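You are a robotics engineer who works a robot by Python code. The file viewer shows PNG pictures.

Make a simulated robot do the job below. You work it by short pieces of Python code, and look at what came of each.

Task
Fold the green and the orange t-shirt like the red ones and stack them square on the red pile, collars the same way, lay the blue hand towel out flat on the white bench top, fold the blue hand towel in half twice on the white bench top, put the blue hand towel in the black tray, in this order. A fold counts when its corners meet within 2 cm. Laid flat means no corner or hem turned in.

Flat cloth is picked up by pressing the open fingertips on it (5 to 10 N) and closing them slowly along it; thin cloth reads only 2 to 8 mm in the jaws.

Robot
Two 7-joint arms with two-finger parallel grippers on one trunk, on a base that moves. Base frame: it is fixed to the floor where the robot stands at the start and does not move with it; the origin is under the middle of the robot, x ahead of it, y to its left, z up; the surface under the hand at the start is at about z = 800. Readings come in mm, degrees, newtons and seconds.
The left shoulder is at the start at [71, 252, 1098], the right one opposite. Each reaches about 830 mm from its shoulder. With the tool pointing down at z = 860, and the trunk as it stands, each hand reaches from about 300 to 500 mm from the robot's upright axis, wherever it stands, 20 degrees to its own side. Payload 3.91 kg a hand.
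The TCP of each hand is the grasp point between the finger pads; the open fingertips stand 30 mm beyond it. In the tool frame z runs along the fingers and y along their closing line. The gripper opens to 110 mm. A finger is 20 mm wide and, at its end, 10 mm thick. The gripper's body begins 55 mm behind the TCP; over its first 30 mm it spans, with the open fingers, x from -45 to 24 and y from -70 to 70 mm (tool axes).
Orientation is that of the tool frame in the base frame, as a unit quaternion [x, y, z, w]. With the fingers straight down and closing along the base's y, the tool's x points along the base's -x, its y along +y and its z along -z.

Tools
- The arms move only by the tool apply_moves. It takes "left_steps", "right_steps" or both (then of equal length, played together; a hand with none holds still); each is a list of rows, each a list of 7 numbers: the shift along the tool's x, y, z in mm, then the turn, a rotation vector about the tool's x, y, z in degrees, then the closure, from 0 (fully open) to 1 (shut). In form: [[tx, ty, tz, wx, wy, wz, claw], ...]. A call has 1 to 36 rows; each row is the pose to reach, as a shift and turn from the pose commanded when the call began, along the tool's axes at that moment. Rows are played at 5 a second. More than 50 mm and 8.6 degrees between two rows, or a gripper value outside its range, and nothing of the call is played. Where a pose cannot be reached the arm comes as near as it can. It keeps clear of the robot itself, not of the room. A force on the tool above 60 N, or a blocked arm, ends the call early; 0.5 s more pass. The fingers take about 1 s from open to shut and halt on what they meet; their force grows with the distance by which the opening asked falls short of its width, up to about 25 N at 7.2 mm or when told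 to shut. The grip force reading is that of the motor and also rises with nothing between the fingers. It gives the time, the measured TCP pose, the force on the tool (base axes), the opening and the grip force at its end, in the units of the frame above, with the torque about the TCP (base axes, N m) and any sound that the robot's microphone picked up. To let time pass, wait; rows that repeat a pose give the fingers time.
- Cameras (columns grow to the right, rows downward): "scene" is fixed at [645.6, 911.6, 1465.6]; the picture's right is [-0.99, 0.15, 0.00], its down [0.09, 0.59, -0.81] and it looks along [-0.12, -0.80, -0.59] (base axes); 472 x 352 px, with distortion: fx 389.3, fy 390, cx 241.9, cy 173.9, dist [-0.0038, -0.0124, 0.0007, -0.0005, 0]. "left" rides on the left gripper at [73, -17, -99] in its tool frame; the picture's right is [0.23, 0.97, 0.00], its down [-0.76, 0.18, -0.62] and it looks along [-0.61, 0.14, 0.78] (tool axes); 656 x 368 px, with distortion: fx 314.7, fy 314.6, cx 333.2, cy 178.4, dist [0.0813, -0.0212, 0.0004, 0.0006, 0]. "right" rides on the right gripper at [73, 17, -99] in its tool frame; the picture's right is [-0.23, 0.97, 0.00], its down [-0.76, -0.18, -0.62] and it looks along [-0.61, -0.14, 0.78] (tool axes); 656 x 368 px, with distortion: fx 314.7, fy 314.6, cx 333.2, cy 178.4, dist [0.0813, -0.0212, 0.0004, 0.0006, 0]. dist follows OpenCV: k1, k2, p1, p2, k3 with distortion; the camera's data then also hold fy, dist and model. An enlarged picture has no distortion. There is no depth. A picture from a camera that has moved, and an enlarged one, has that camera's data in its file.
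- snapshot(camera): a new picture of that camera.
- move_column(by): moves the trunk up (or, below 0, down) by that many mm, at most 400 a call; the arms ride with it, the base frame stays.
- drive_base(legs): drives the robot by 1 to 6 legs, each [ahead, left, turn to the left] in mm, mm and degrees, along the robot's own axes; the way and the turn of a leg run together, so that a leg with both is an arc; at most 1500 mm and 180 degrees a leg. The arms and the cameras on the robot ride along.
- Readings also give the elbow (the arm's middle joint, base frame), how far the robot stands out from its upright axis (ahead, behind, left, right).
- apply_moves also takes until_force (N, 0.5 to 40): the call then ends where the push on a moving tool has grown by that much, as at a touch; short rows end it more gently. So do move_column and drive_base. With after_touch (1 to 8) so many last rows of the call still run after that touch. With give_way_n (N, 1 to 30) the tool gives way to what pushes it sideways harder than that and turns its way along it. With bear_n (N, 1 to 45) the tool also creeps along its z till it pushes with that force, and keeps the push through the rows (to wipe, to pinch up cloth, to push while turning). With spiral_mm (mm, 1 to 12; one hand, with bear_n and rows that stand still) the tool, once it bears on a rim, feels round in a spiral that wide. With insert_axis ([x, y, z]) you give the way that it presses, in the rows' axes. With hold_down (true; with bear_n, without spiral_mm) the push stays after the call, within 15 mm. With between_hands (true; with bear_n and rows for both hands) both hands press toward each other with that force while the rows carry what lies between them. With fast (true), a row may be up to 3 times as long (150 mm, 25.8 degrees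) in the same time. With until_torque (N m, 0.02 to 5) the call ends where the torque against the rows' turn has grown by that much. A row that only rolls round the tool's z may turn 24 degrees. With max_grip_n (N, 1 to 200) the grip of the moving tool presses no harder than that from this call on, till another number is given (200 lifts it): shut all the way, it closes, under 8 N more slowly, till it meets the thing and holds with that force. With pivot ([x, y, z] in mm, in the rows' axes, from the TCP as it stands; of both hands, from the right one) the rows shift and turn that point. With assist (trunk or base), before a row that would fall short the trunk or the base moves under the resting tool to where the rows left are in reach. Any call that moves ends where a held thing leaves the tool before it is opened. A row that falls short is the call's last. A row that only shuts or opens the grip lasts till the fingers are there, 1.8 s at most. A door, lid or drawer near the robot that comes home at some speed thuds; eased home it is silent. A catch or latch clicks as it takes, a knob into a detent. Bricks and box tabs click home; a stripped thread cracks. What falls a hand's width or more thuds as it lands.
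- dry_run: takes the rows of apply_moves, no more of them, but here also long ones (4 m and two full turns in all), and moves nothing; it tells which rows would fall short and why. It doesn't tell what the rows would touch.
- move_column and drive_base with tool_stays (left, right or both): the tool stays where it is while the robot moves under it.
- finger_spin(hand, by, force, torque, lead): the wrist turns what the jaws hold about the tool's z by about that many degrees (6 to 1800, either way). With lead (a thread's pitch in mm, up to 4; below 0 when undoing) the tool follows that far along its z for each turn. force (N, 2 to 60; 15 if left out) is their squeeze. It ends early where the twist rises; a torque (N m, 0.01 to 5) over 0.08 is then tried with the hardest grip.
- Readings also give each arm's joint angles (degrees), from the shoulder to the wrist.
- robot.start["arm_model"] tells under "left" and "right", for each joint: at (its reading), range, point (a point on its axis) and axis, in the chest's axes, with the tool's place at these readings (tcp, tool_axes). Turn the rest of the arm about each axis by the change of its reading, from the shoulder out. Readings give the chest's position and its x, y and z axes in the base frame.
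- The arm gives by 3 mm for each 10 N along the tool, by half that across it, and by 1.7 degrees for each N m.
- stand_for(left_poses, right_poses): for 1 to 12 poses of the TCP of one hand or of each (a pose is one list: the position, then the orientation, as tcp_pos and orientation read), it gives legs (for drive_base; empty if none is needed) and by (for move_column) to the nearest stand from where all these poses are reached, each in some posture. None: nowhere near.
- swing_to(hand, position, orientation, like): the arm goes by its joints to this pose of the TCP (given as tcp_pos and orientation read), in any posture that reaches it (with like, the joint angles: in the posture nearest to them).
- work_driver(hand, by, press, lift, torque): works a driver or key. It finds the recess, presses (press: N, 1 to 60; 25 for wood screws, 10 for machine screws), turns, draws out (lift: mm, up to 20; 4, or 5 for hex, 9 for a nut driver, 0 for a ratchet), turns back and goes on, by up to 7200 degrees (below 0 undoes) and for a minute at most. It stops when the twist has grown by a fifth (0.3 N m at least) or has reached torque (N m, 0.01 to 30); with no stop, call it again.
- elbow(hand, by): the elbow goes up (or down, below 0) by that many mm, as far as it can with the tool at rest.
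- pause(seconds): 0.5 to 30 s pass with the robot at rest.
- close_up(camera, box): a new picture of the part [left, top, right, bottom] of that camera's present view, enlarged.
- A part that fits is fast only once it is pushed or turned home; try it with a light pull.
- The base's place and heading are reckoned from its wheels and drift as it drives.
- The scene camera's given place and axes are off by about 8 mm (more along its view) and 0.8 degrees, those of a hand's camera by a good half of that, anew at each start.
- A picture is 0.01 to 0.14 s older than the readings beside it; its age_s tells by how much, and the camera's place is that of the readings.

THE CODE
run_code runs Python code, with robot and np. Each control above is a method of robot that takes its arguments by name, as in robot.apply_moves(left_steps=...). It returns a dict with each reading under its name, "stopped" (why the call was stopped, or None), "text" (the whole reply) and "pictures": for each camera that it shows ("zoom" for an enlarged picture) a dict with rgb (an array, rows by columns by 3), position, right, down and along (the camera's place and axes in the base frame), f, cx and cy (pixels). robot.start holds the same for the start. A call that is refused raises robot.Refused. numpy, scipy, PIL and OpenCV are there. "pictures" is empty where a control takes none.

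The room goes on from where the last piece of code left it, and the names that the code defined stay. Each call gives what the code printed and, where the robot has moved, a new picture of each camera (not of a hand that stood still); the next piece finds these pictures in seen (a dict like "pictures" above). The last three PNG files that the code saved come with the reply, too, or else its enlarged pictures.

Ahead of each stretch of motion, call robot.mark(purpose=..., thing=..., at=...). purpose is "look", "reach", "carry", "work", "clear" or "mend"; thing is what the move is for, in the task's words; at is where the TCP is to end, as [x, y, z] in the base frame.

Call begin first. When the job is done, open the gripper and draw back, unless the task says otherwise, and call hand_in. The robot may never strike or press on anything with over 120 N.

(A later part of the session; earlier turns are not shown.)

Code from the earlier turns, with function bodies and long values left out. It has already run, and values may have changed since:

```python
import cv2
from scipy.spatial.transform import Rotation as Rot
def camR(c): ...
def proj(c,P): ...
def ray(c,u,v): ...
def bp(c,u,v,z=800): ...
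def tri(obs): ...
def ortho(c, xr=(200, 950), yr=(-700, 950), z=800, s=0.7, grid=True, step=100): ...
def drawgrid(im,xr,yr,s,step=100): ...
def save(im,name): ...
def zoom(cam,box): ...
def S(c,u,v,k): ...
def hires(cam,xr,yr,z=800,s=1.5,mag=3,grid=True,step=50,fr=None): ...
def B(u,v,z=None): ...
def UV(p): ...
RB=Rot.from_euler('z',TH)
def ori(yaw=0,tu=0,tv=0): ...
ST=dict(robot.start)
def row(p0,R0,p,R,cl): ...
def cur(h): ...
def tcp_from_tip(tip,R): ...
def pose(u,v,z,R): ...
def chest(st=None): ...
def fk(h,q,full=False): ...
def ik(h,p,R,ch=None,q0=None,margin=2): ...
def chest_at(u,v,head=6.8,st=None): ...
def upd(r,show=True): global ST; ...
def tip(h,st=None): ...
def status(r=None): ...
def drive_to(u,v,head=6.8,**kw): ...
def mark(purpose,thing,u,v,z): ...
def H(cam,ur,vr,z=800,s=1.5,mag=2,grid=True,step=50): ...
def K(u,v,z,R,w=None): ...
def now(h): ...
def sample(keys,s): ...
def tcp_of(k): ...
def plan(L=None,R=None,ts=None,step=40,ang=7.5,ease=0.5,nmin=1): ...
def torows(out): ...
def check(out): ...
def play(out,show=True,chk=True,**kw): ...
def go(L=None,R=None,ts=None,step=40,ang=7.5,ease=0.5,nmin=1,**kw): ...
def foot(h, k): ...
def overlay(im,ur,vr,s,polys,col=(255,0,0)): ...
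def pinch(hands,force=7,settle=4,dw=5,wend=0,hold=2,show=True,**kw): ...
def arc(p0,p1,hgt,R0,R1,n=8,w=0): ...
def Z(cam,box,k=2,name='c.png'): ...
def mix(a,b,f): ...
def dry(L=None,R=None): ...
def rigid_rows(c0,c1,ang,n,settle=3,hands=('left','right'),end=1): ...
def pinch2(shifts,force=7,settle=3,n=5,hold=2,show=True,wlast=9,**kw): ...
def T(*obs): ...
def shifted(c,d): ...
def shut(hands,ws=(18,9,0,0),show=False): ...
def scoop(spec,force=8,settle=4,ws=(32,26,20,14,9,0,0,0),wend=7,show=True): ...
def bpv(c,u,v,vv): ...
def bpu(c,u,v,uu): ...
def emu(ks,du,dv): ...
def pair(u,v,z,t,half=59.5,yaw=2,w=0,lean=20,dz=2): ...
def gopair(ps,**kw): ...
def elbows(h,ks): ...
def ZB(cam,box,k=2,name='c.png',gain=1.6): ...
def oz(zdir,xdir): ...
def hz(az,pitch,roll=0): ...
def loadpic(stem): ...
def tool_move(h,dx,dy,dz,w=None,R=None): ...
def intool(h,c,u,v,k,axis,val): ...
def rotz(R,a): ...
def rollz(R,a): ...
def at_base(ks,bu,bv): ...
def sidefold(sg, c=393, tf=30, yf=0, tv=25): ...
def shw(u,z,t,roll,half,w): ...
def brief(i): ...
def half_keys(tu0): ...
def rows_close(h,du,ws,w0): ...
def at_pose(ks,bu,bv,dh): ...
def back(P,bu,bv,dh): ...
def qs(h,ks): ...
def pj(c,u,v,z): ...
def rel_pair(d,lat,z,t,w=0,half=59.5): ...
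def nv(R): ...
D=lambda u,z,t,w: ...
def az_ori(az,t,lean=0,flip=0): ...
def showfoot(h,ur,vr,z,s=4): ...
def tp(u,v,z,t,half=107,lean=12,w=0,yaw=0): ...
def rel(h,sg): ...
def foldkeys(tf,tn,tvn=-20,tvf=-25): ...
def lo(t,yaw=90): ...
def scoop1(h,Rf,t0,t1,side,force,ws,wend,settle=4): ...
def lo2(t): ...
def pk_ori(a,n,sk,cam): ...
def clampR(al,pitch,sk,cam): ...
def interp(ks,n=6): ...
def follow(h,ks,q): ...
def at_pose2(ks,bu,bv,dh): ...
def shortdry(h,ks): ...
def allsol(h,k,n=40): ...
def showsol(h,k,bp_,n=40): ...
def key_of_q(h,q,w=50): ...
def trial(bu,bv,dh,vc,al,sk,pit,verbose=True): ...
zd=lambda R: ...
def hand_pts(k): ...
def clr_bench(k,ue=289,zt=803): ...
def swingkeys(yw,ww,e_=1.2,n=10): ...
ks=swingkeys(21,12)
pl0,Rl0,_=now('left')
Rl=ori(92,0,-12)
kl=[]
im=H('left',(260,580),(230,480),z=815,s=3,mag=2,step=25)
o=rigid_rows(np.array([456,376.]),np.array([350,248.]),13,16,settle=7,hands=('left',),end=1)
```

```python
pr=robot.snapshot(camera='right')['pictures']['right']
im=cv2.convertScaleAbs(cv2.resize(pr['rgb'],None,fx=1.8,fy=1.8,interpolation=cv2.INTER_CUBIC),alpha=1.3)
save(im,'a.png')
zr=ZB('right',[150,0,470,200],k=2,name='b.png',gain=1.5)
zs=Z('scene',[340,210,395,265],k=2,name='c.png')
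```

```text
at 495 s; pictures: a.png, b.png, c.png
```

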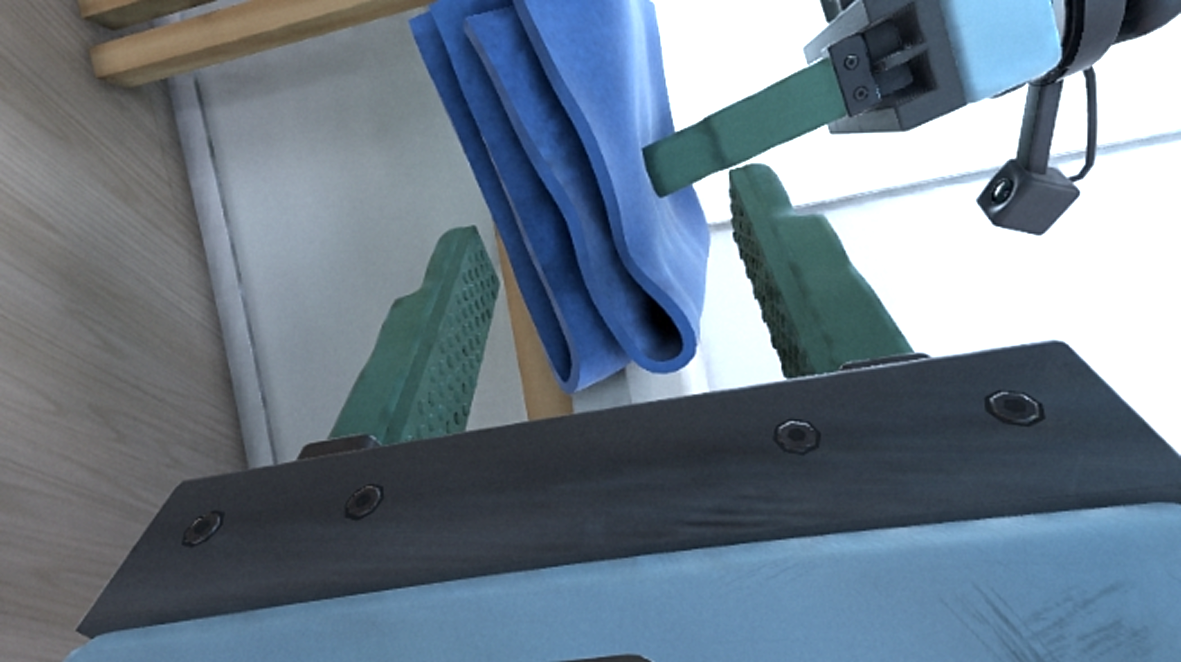

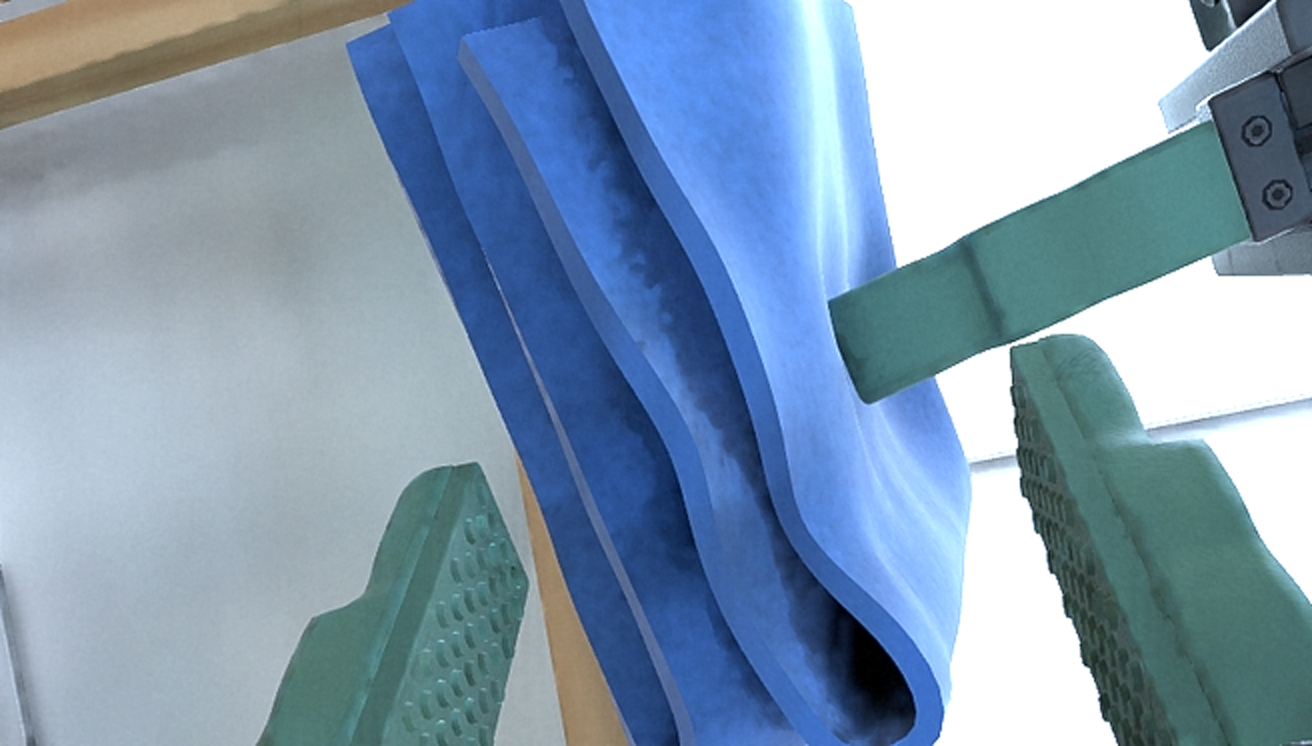

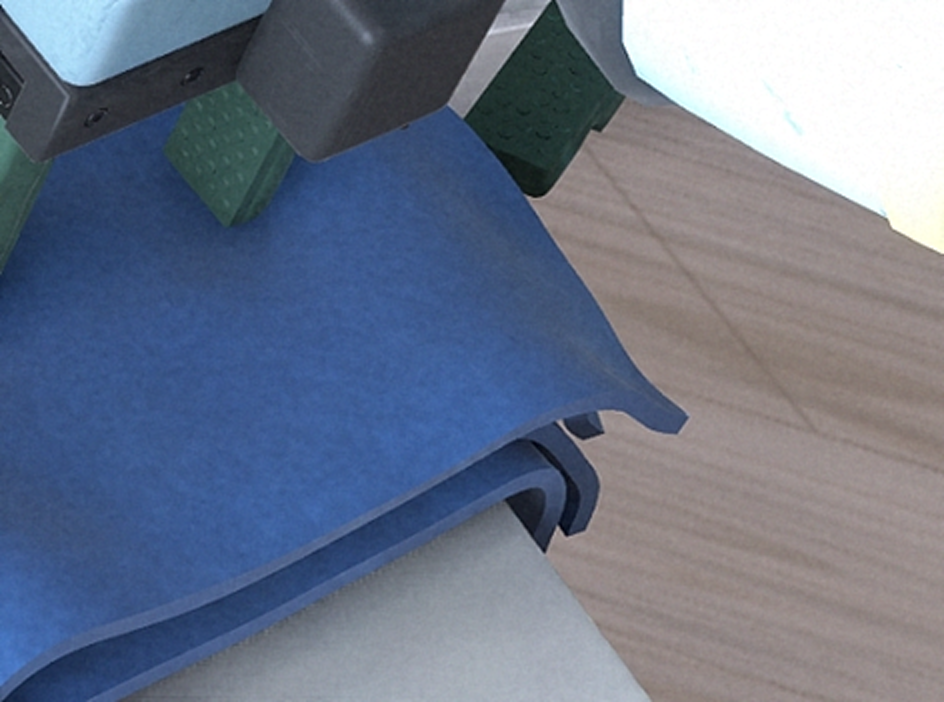

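```python
def bpu(c,x,y,uu):
    r=UV(ray(c,x,y)); p=UV(c['position']); t=(uu-p[0])/r[0]; return p+t*r
print('cam',UV(zr['position']))
for nm,pts in {'L1':[(347,43),(400,180),(450,300),(515,450),(570,600),(622,740)],'L2':[(389,14),(440,150),(490,265),(560,440),(630,600)],'L3':[(461,38),(530,180),(620,370),(690,510)],'L4':[(565,0),(690,240),(765,430),(800,540),(945,700)]}.items():
    print(nm)
    for q in pts: print('  ',q,[bpu(*S(zr,*q,2),uu).round().tolist() for uu in (245,260,275)])
print('L1c',T((zr,347,43,2),(zs,546,552,2)),'L2c',T((zr,389,14,2),(zs,575,533,2)),'L3c',T((zr,465,38,2),(zs,600,433,2)))
# bench edge as the right camera sees it
zr3=ZB('right',[290,150,420,240],k=1.6,name='a.png',gain=1.0)
```

```text
cam [ 86.1 186.6 839.2]
L1
   (347, 43) [[245.0, 279.0, 760.0], [260.0, 288.0, 752.0], [275.0, 296.0, 745.0]]
   (400, 180) [[245.0, 258.0, 765.0], [260.0, 265.0, 758.0], [275.0, 272.0, 751.0]]
   (450, 300) [[245.0, 240.0, 769.0], [260.0, 245.0, 763.0], [275.0, 250.0, 756.0]]
   (515, 450) [[245.0, 218.0, 775.0], [260.0, 221.0, 769.0], [275.0, 223.0, 763.0]]
   (570, 600) [[245.0, 196.0, 780.0], [260.0, 196.0, 774.0], [275.0, 197.0, 769.0]]
   (622, 740) [[245.0, 175.0, 784.0], [260.0, 174.0, 779.0], [275.0, 173.0, 774.0]]
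L2
   (389, 14) [[245.0, 281.0, 767.0], [260.0, 290.0, 760.0], [275.0, 299.0, 753.0]]
   (440, 150) [[245.0, 261.0, 771.0], [260.0, 268.0, 765.0], [275.0, 275.0, 759.0]]
   (490, 265) [[245.0, 244.0, 776.0], [260.0, 249.0, 770.0], [275.0, 254.0, 764.0]]
   (560, 440) [[245.0, 218.0, 782.0], [260.0, 221.0, 777.0], [275.0, 224.0, 771.0]]
   (630, 600) [[245.0, 194.0, 788.0], [260.0, 195.0, 784.0], [275.0, 196.0, 779.0]]
L3
   (461, 38) [[245.0, 275.0, 777.0], [260.0, 284.0, 771.0], [275.0, 292.0, 765.0]]
   (530, 180) [[245.0, 254.0, 784.0], [260.0, 260.0, 779.0], [275.0, 266.0, 773.0]]
   (620, 370) [[245.0, 225.0, 792.0], [260.0, 229.0, 788.0], [275.0, 233.0, 783.0]]
   (690, 510) [[245.0, 205.0, 799.0], [260.0, 207.0, 795.0], [275.0, 208.0, 791.0]]
L4
   (565, 0) [[245.0, 276.0, 793.0], [260.0, 285.0, 788.0], [275.0, 293.0, 784.0]]
   (690, 240) [[245.0, 241.0, 805.0], [260.0, 246.0, 802.0], [275.0, 251.0, 798.0]]
   (765, 430) [[245.0, 214.0, 811.0], [260.0, 216.0, 808.0], [275.0, 219.0, 806.0]]
   (800, 540) [[245.0, 198.0, 813.0], [260.0, 199.0, 811.0], [275.0, 200.0, 808.0]]
   (945, 700) [[245.0, 174.0, 829.0], [260.0, 173.0, 828.0], [275.0, 172.0, 827.0]]
L1c (array([268.3, 289.1, 749.9]), [3.1, 3.1]) L2c (array([266.5, 291.7, 758.2]), [2.1, 2.1]) L3c (array([259. , 281.2, 772.9]), [1.5, 1.5])
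at 495 s; pictures: a.png
```

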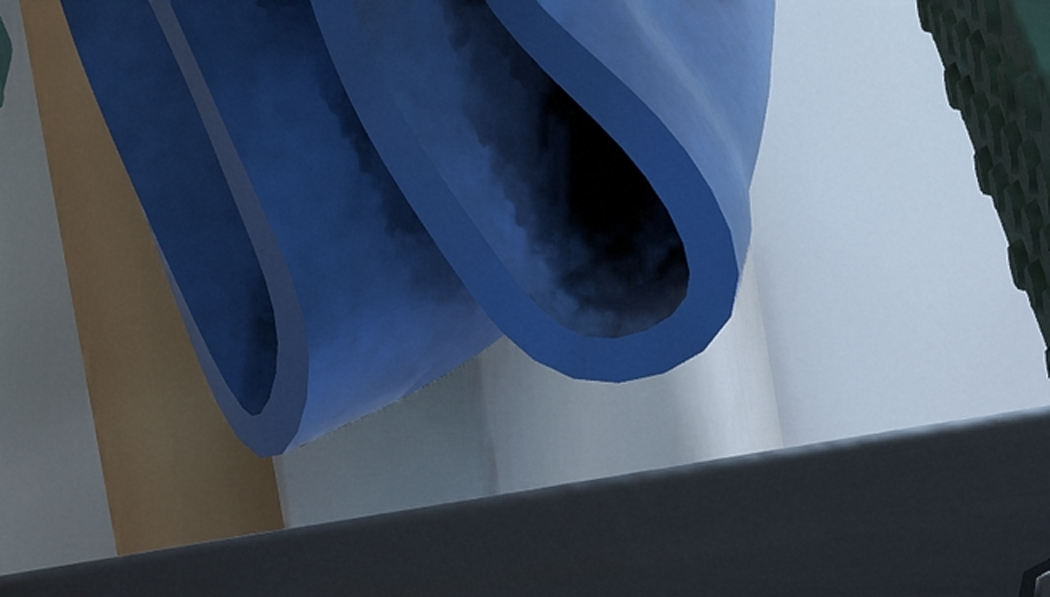

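```python
def upR(phi,az_):
    """level clamp pose at azimuth az_, then tipped up by phi about the bench edge"""
    R=clampR(az_-22,0,22,1)
    return RB*Rot.from_euler('y',-phi,degrees=True)*RB.inv()*R
q0=np.array(ST['right_joint angles'])
for az_ in (37,25,15,5):
    for phi in (20,35,50,65):
        k=K(268,232,775,upR(phi,az_),60)
        ks=interp([now('right'),k],6)
        Q,E,W=follow('right',ks,q0)
        print(az_,phi,zd(k[1]).round(2),Q[-1].round(),E.max().round(1),W[-1], dry(R=[k])[:110])
```

```text
37 20 [0.8 0.6 0.3] [  18.   33.  -34.  106. -162.  -29. -100.] 0.0 [-134.5  -71.6  812.7] every row is in reach
37 35 [0.7 0.6 0.5] [  26.   33.  -42.   94. -161.  -48. -109.] 0.0 [-96.2 -69.2 809.1] every row is in reach
37 50 [0.5 0.6 0.6] [  35.   31.  -50.   81. -162.  -66. -116.] 0.0 [-53.4 -56.6 805.8] every row is in reach
37 65 [0.3 0.6 0.7] [  44.   27.  -56.   67. -164.  -82. -123.] 0.0 [ -9.4 -34.5 805.4] every row is in reach
25 20 [0.8 0.4 0.3] [  11.   20.  -26.  106. -164.  -29. -107.] 0.0 [-178.    -6.5  791.5] every row is in reach
25 35 [0.7 0.4 0.5] [  20.   23.  -35.   93. -161.  -50. -113.] 0.0 [-129.5  -17.4  786.8] every row is in reach
25 50 [0.6 0.4 0.7] [  30.   22.  -43.   78. -162.  -70. -117.] 0.0 [-77.   -9.9 783.5] every row is in reach
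25 65 [0.4 0.4 0.8] [  40.   18.  -48.   61. -164.  -89. -121.] 0.0 [-22.9  12.4 785.3] every row is in reach
15 20 [0.9 0.3 0.3] [   7.   10.  -23.  105. -164.  -30. -113.] 0.0 [-201.7   50.5  784.9] every row is in reach
15 35 [0.8 0.3 0.6] [  16.   14.  -30.   91. -162.  -53. -116.] 0.0 [-150.    31.3  775.8] every row is in reach
15 50 [0.6 0.3 0.7] [  27.   14.  -36.   75. -163.  -74. -117.] 0.0 [-92.8  34.8 771.2] every row is in reach
15 65 [0.4 0.3 0.9] [  38.   11.  -42.   56. -164.  -95. -119.] 0.0 [-29.6  53.8 775.6] every row is in reach
5 20 [0.9 0.1 0.3] [   5.    1.  -21.  103. -161.  -34. -120.] 0.0 [-212.8  101.6  785.5] every row is in reach
5 35 [0.8 0.1 0.6] [  14.    4.  -25.   88. -164.  -56. -117.] 0.0 [-164.5   85.9  772.2] every row is in reach
5 50 [0.6 0.1 0.8] [  25.    5.  -30.   71. -164.  -78. -116.] 0.0 [-103.1   82.4  765.9] every row is in reach
5 65 [0.4 0.1 0.9] [  37.    3.  -35.   52. -164. -100. -116.] 0.0 [-32.2  95.7 772.3] every row is in reach
at 495 s; pictures: scene
```

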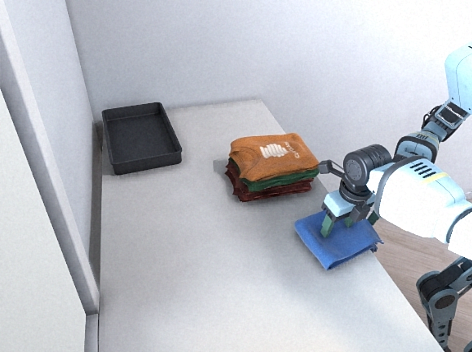

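```python
def lowkey(P,phi,w,az_=37):
    R=upR(phi,az_); n=RB.inv().apply(R.apply([0,1,0]))
    return K(*(np.array(P,float)+n*w/2),R,w)
print(RB.inv().apply(upR(55,37).apply([0,1,0])))
k1=[lowkey((240,210,760),22,62),lowkey((258,222,748),55,60)]
k2=[lowkey((274,232,762),55,60),lowkey((276,237,796),55,58),lowkey((277,238,801),30,54),lowkey((278,238,802),10,50)]
for k in k1+k2: print(k[0].round(), hand_pts(k)[:,0].max().round())
print(dry(R=k1+k2))
mark('reach','blue hand towel',*(k2[-1][0]-30*zd(k2[-1][1])))
r=go(R=k1,step=25,ang=6)
pr2=robot.snapshot(camera='right')['pictures']['right']
save(cv2.convertScaleAbs(cv2.resize(pr2['rgb'],None,fx=1.8,fy=1.8,interpolation=cv2.INTER_CUBIC),alpha=1.3),'a.png')
zs=Z('scene',[330,200,405,275],k=2,name='b.png')
```

```text
[-0.8 -0.   0.6]
[228. 210. 789.] 249.0
[233. 222. 765.] 270.0
[249. 232. 779.] 286.0
[252. 237. 813.] 288.0
[264. 238. 824.] 287.0
[274. 238. 827.] 286.0
every row is in reach
t 497.6 stopped None base [-167.1  348.1] 6.7 chest z 1109.4
  left tip [349.6 246.5 821.4] dir [0.05, -0.2, -0.98] w 60.0 gf 0.0 F [0.5, 0.5, 1.9] q [111.1, 1.9, -89.4, 76.9, -98.3, 76.3, -0.3]
  right tip [233.  222.9 765. ] dir [0.45, 0.6, 0.66] w 62.0 gf 0.0 F [-0.1, 0.0, -0.5] q [40.9, 35.6, -65.3, 78.9, -152.5, -76.9, -127.2]
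  > right joints allow a turn about the tool's z of: [320.0, -50.0]
at 498 s; pictures: scene, right, a.png, b.png
```

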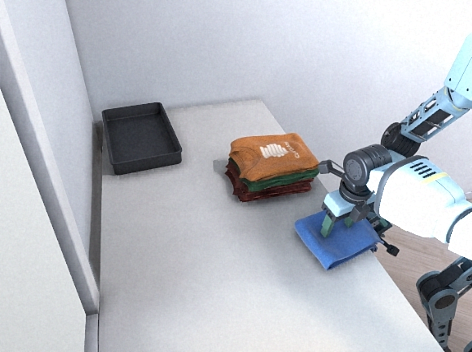

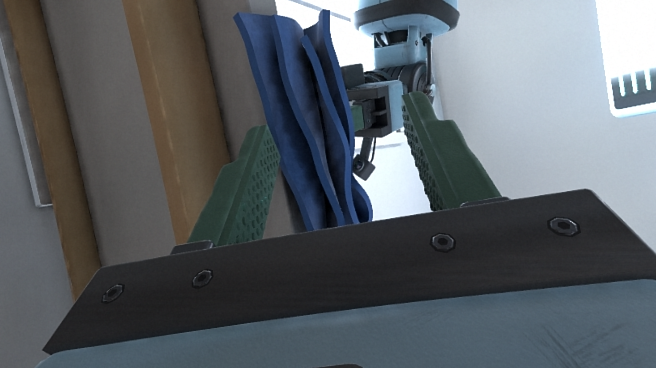

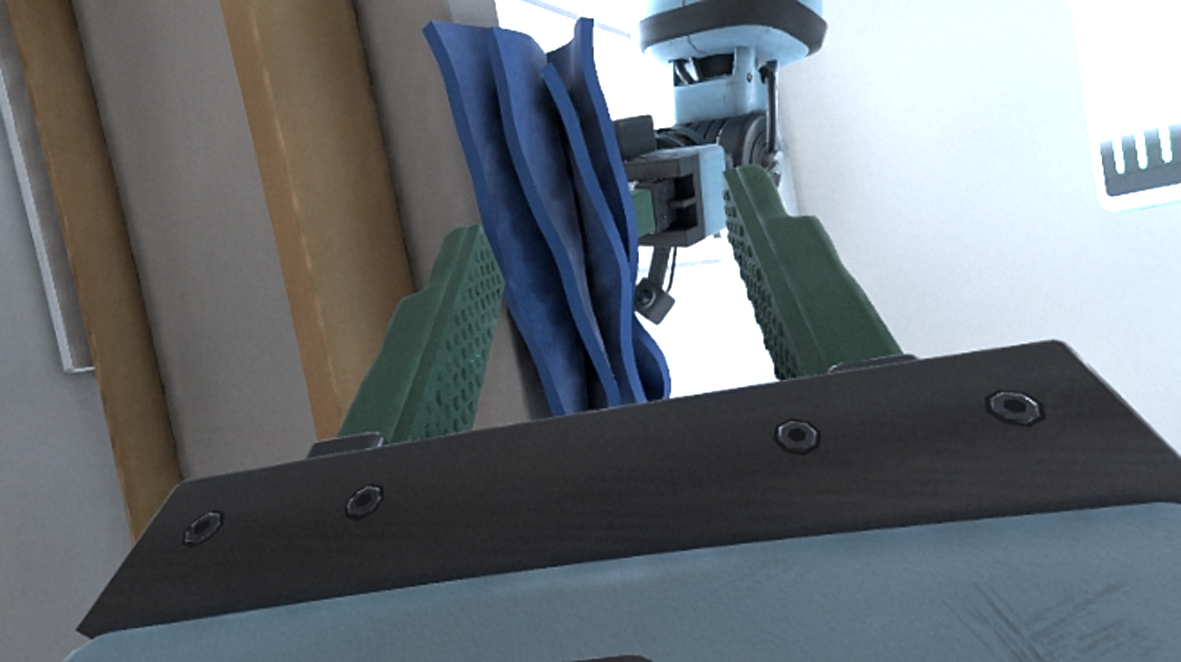

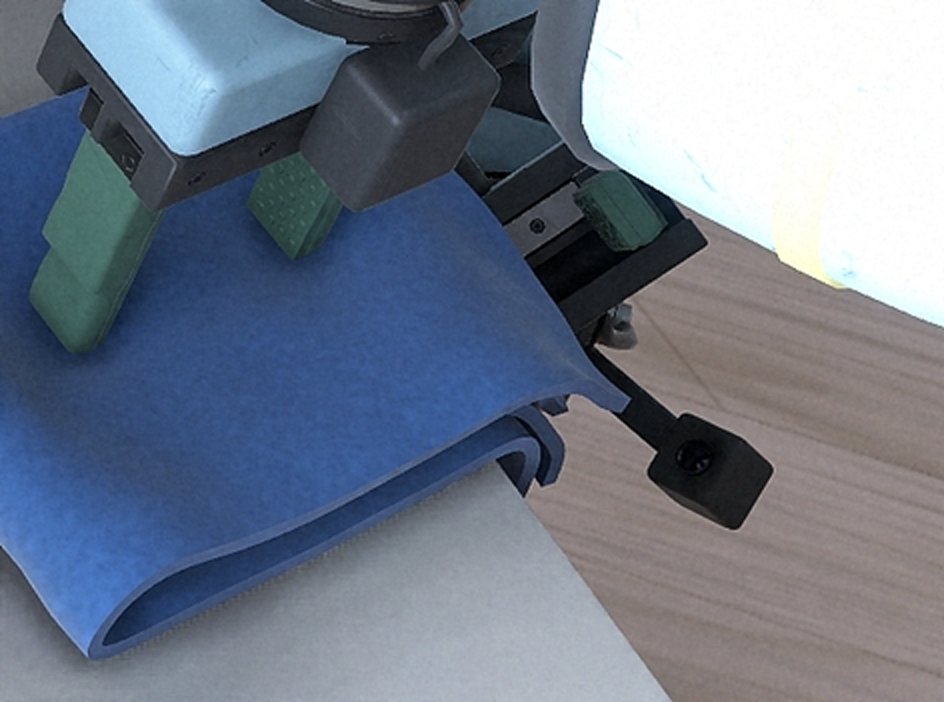

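```python
def bpz(c,x,y,z): return UV(bp(c,x,y,z))
zq=ZB('right',[190,0,400,130],k=2,name='a.png',gain=2.0)
print('cam',UV(pr2['position']))
print('L1c',T((pr2,426,24,1.8),(zr,347,43,2)),'L2c',T((pr2,494,29,1.8),(zr,389,14,2)),'L3c',T((pr2,545,66,1.8),(zr,463,38,2)))
for q in [(494,5),(497,22)]: print('top edge',[bpz(*S(pr2,*q,1.8),z) for z in (799,803)])
for q in [(447,3),(450,20),(520,360),(528,410)]: print('low edge',[bpz(*S(pr2,*q,1.8),z) for z in (770,775,780)])
for q in [(485,345),(497,490)]: print('first view top edge',[bpu(*S(zr3,*q,1.6),u) for u in (285,290,295)])
print('first view low edge',[bpu(*S(zr3,285,520,1.6),u) for u in (285,290,295)])
for q in [(455,130),(480,215),(505,300),(530,360),(550,410)]: print('L1 edge',[bpz(*S(pr2,*q,1.8),z) for z in (758,766,774)])
for q in [(355,10),(410,280)]: print('rail',[bpz(*S(pr2,*q,1.8),z) for z in (770,775)])
```

```text
cam [134.8 204.  654.4]
L1c (array([266.6, 291.2, 749.3]), [0.3, 0.3]) L2c (array([254.8, 287.2, 762.6]), [0.1, 0.1]) L3c (array([250.4, 277.9, 775.3]), [0.1, 0.1])
top edge [array([292.6, 322.7, 799. ]), array([297. , 325.9, 803. ])]
top edge [array([292.8, 316.7, 799. ]), array([297.2, 319.8, 803. ])]
low edge [array([282.3, 310.1, 770. ]), array([288.7, 314.7, 775. ]), array([295.1, 319.3, 780. ])]
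low edge [array([282.6, 305. , 770. ]), array([288.9, 309.4, 775. ]), array([295.3, 313.7, 780. ])]
low edge [array([281.4, 194.5, 770. ]), array([287.7, 194.1, 775. ]), array([294.1, 193.7, 780. ])]
low edge [array([282.2, 178. , 770. ]), array([288.6, 176.9, 775. ]), array([295. , 175.7, 780. ])]
first view top edge [array([285. , 165.6, 801.1]), array([290. , 165.1, 800.2]), array([295. , 164.6, 799.2])]
first view top edge [array([285. , 151.5, 800.1]), array([290. , 150.6, 799.1]), array([295. , 149.7, 798.1])]
first view low edge [array([285. , 151. , 778.4]), array([290. , 150.1, 776.8]), array([295. , 149.2, 775.3])]
L1 edge [array([275.3, 266.3, 758. ]), array([286.2, 271.1, 766. ]), array([297. , 275.9, 774. ])]
L1 edge [array([271.6, 239.8, 758. ]), array([282.1, 242.6, 766. ]), array([292.7, 245.3, 774. ])]
L1 edge [array([267.7, 213.6, 758. ]), array([278. , 214.3, 766. ]), array([288.3, 215.1, 774. ])]
L1 edge [array([261.7, 195.1, 758. ]), array([271.5, 194.4, 766. ]), array([281.3, 193.8, 774. ])]
L1 edge [array([257.2, 180.4, 758. ]), array([266.7, 178.6, 766. ]), array([276.1, 176.8, 774. ])]
rail [array([337.7, 335.1, 770. ]), array([346.5, 340.7, 775. ])]
rail [array([339.1, 231.5, 770. ]), array([347.9, 232.7, 775. ])]
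at 498 s; pictures: a.png
```

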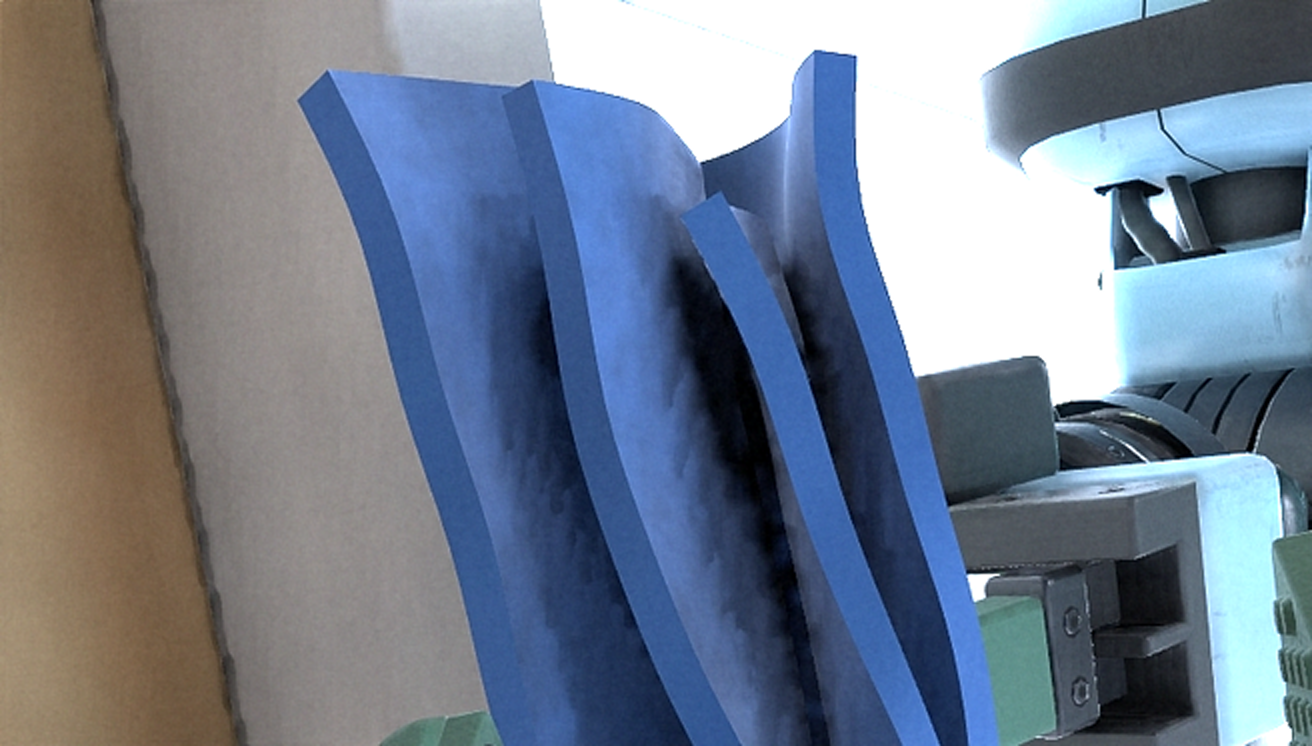

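```python
k2=[lowkey((275,232,747),60,60),lowkey((284,236,754),63,60),lowkey((282,238,766),63,60),lowkey((277.5,238,775),63,60),lowkey((277,238,794),60,58)]
for k in k2: print(k[0].round(), hand_pts(k)[:4*2,0].max().round())
r=go(R=k2,step=7,ang=4,ease=0.4)
pr3=robot.snapshot(camera='right')['pictures']['right']
zq=ZB('right',[160,20,480,220],k=2,name='a.png',gain=1.8)
zs=Z('scene',[330,200,405,275],k=2,name='b.png')
```

```text
[249. 232. 762.] 287.0
[257. 236. 768.] 296.0
[255. 238. 780.] 294.0
[251. 238. 789.] 289.0
[252. 238. 808.] 289.0
t 500.9 stopped None base [-167.1  348.1] 6.7 chest z 1109.1
  left tip [349.7 246.5 821.4] dir [0.05, -0.2, -0.98] w 60.0 gf 0.1 F [0.4, 0.1, 1.6] q [111.2, 1.9, -89.3, 76.9, -98.3, 76.3, -0.3]
  right tip [252.1 237.9 809. ] dir [0.4, 0.6, 0.69] w 59.2 gf 0.1 F [0.0, 0.0, -0.6] q [49.5, 37.8, -72.8, 84.4, -146.3, -75.4, -134.2]
  > right joints allow a turn about the tool's z of: [320.0, -50.0]
at 501 s; pictures: scene, right, a.png, b.png
```

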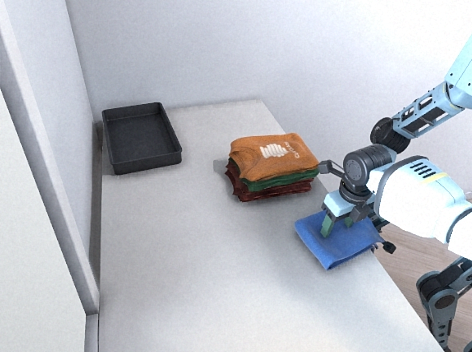

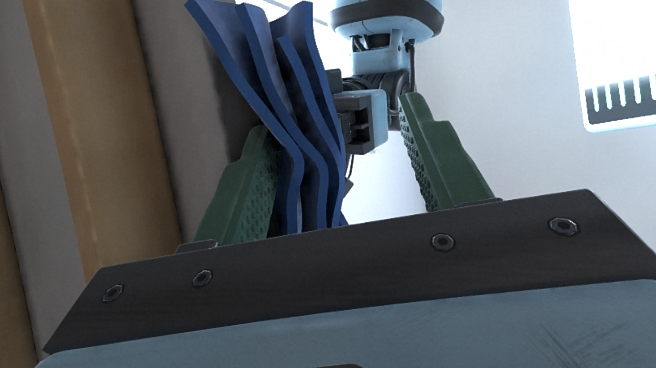

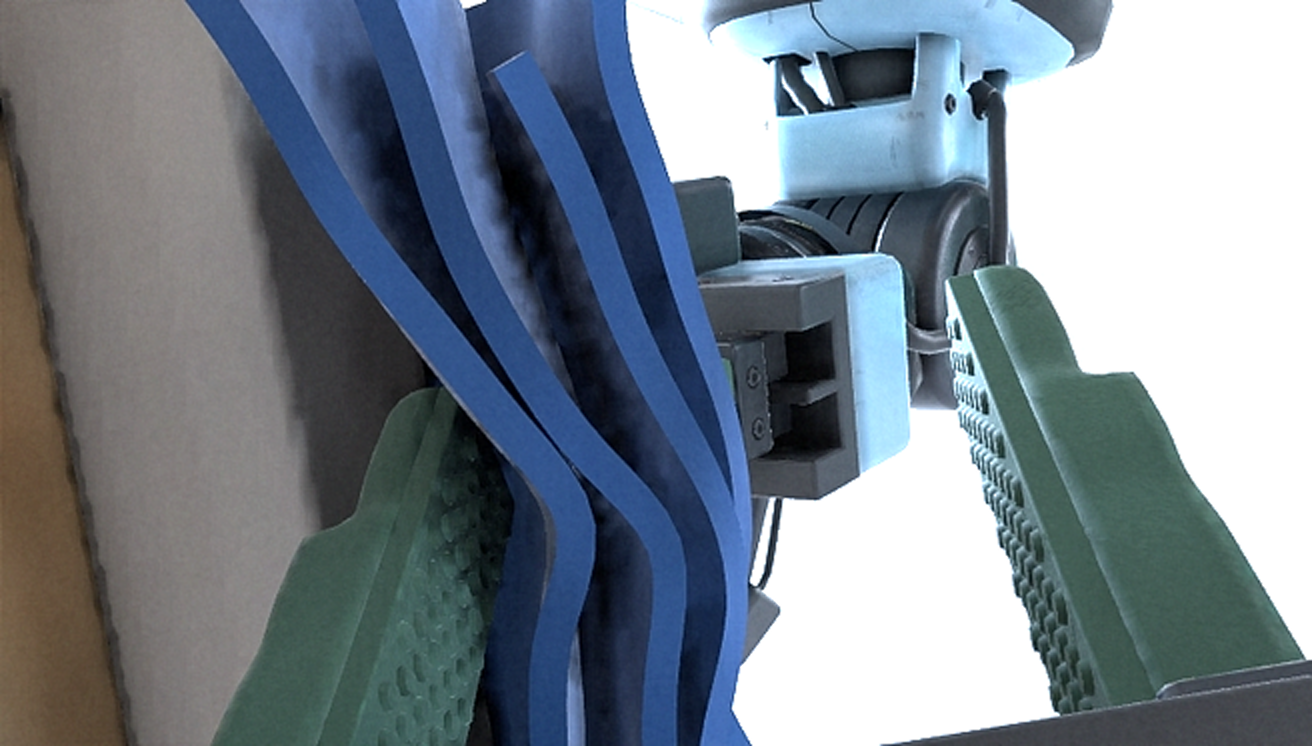

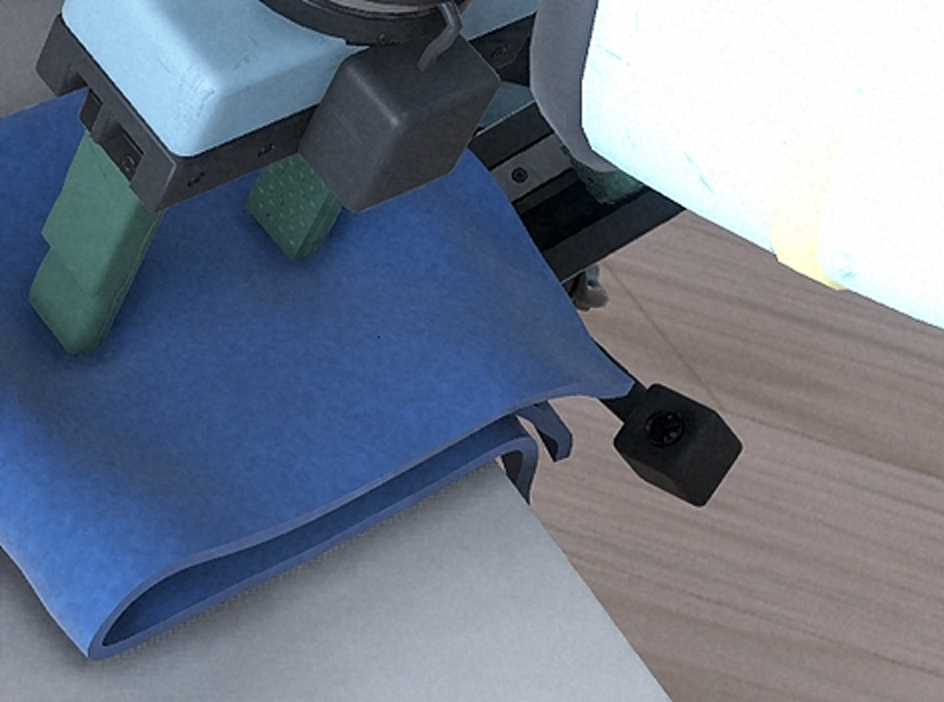

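```python
k3=[lowkey((278,238,797),40,54),lowkey((280,238,799),10,46)]
r=go(R=k3,step=14,ang=5,ease=0.5)
zq=ZB('right',[160,20,480,280],k=2,name='a.png',gain=1.6)
zs=Z('scene',[330,200,405,275],k=2,name='b.png')
save(cv2.convertScaleAbs(cv2.resize(robot.snapshot(camera='left')['pictures']['left']['rgb'],None,fx=1.8,fy=1.8,interpolation=cv2.INTER_CUBIC),alpha=1.2),'c.png')
```

```text
t 504.0 stopped None base [-167.1  348.1] 6.7 chest z 1109.8
  left tip [349.6 246.5 821.4] dir [0.05, -0.2, -0.98] w 60.0 gf 0.0 F [0.6, 0.1, 1.9] q [111.1, 1.9, -89.4, 76.9, -98.3, 76.3, -0.3]
  right tip [275.7 238.4 821. ] dir [0.79, 0.6, 0.13] w 46.4 gf 0.1 F [-0.1, 0.1, -0.5] q [39.1, 51.6, -61.1, 120.9, -94.9, -31.4, -148.8]
  > right joints allow a turn about the tool's z of: [320.0, -80.0]
at 504 s; pictures: scene, right, a.png, b.png, c.png
```

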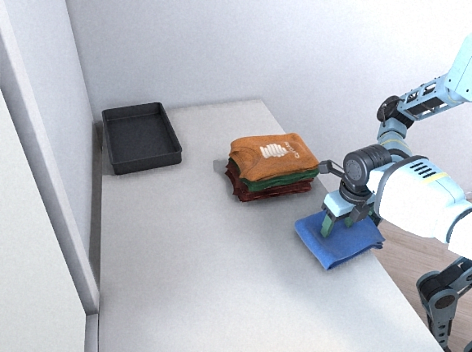

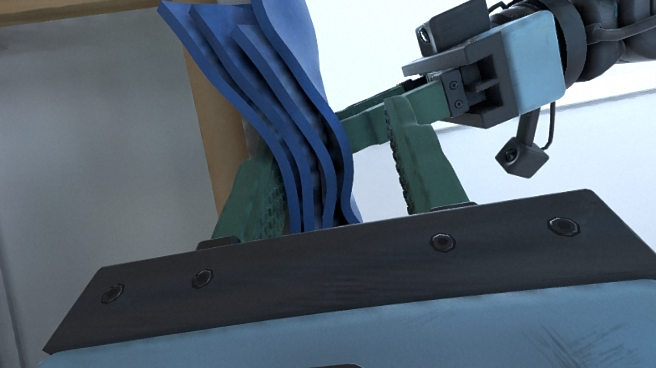

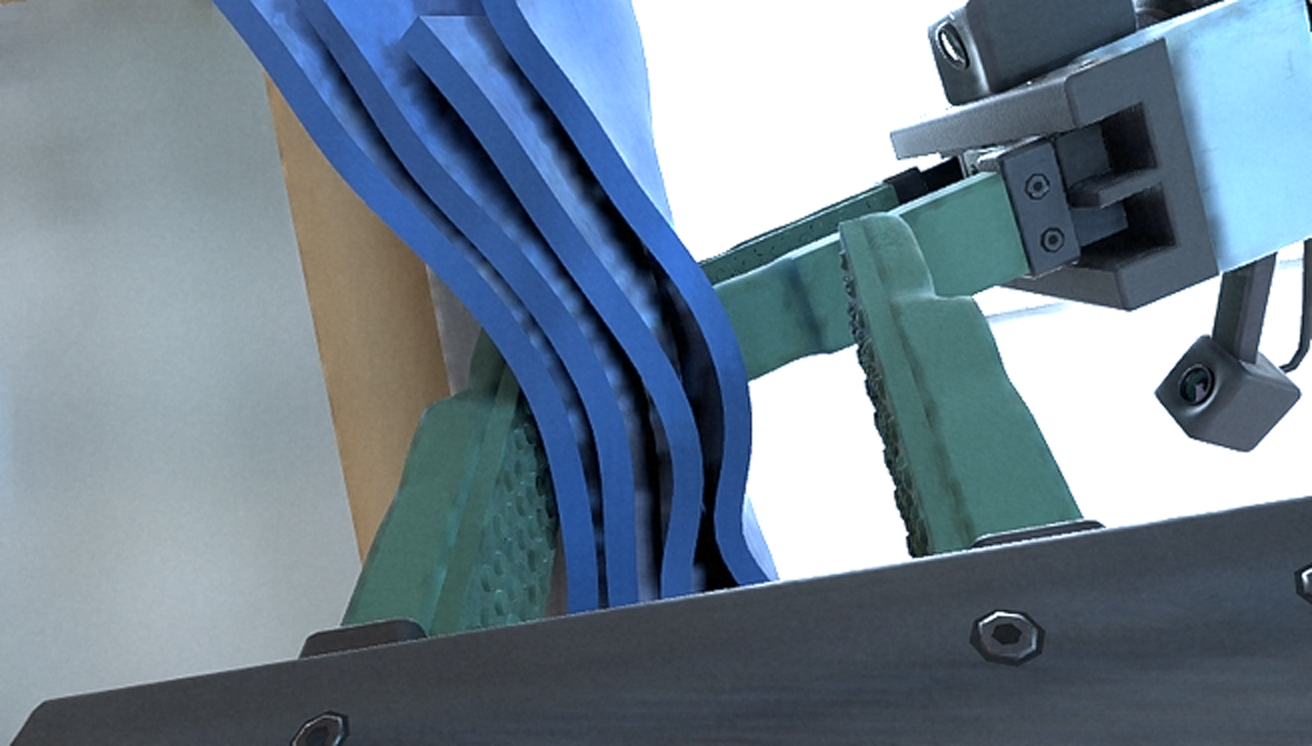

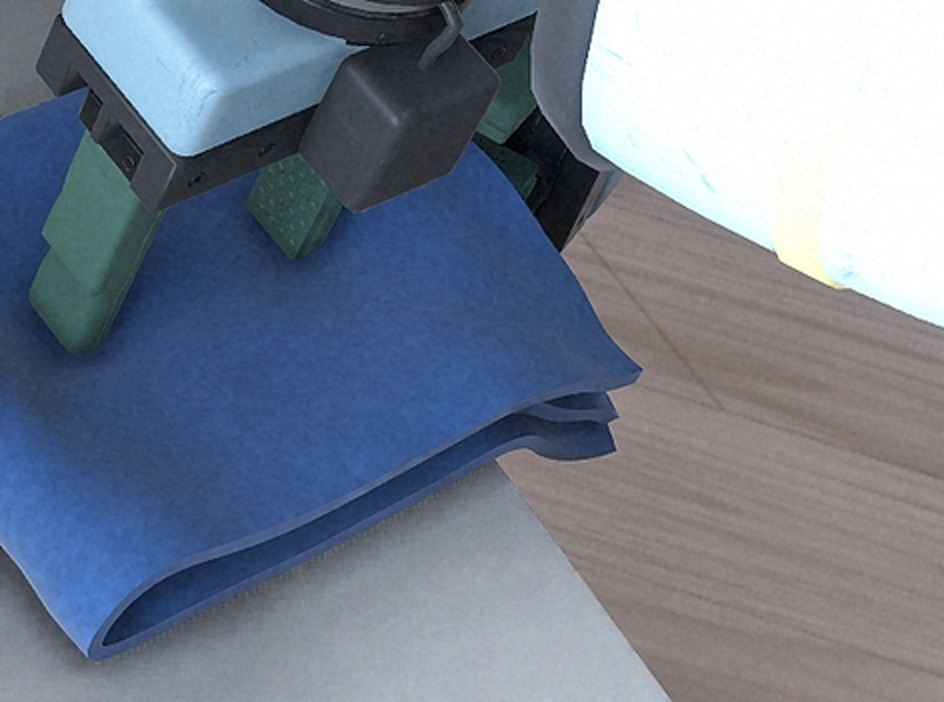

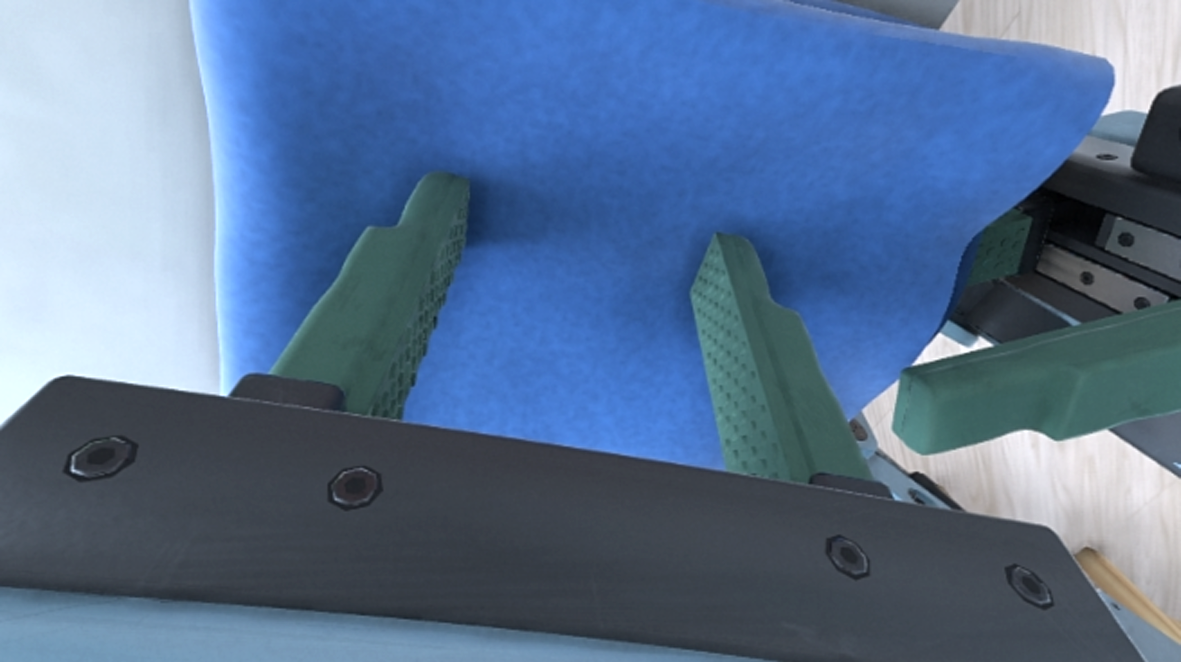

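```python
P=(280,238,799.5)
kc=[lowkey(P,10,w) for w in (38,29,21,15)]
ke=lowkey(P,10,11); kc+=[K(*ke[0],ke[1],w) for w in (7,0,0,0)]
r=play({'right':kc},chk=False)
zq=ZB('right',[160,20,480,280],k=2,name='a.png',gain=1.6)
zs=Z('scene',[330,200,405,275],k=2,name='b.png')
al,sk=15,22
lift=[K(283,240,835,clampR(al,5,sk,1),0),K(305,246,890,clampR(al,30,sk,1),0),K(350,255,970,clampR(al,62,sk,1),0),K(385,250,1050,clampR(5,85,sk,1),0),K(390,215,1110,clampR(-30,90,sk,1),0)]
print(dry(R=lift))
Q,E,W=follow('right',interp([now('right')]+lift,4),np.array(ST['right_joint angles'])); print(np.c_[Q.round(),E.round(),W].astype(int))
```

```text
t 506.1 stopped None base [-167.1  348.1] 6.7 chest z 1109.8
  left tip [349.7 246.4 821.4] dir [0.05, -0.2, -0.98] w 60.0 gf 0.1 F [0.4, 0.2, 1.6] q [111.1, 1.9, -89.4, 76.9, -98.3, 76.3, -0.3]
  right tip [279.2 237.9 805.7] dir [0.79, 0.6, 0.14] w 10.0 gf 24.8 F [-0.5, -0.3, -0.2] q [39.8, 50.4, -62.7, 117.1, -100.3, -33.0, -143.2]
  > right joints allow a turn about the tool's z of: [310.0, -80.0]
right hand would fall short: row 3, 4, 5 (row 3: joint 3, 7 at its end (1 is at the shoulder); short by 35.0 mm and 10.0 degrees; another posture of the arm reaches the last pose; with assist the robot looks for a place from which the rows are in reach)
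[[  39   51  -61  121  -90  -30 -151    0  -47 -148  877]
 [  40   53  -60  124  -77  -28 -160    0  -44 -153  884]
 [  42   54  -60  128  -64  -28 -169    0  -38 -158  891]
 [  52   57  -69  131  -54  -33 -172    0  -13 -168  914]
 [  75   60  -89  135  -39  -40 -172    0   36 -178  964]
 [  93   60 -102  138  -26  -44 -172    0   68 -178 1007]
 [ 109   58 -112  139  -12  -45 -171    0   92 -173 1052]
 [ 121   56 -117  140    3  -43 -172    0  106 -167 1091]
 [ 143   49 -131  137   17  -37 -165    0  123 -142 1174]
 [ 160   39 -142  132   32  -24 -161    0  121 -100 1256]
 [ 168   30 -147  127   55  -14 -172   13  114  -58 1304]
 [ 170   25 -147  125   64  -12 -172   66  117  -32 1320]
 [ 170   24 -147  123   70  -12 -172  105  119  -23 1322]
 [ 170   23 -146  122   75  -13 -172  145  119  -20 1323]
 [ 170   25 -140  122   83  -21 -172  181  116  -29 1322]
 [ 118   30  -61  114   90  -96 -172  211  202  -48 1107]
 [ 115   28  -53  109   90 -103 -172  168  204  -42 1093]
 [ 116   29  -51  104   90 -105 -172  125  203  -45 1097]
 [ 117   30  -51  100   90 -106 -172   83  202  -48 1106]
 [ 120   30  -51   94   90 -107 -172   41  200  -50 1119]]
at 506 s; pictures: scene, right, a.png, b.png
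```

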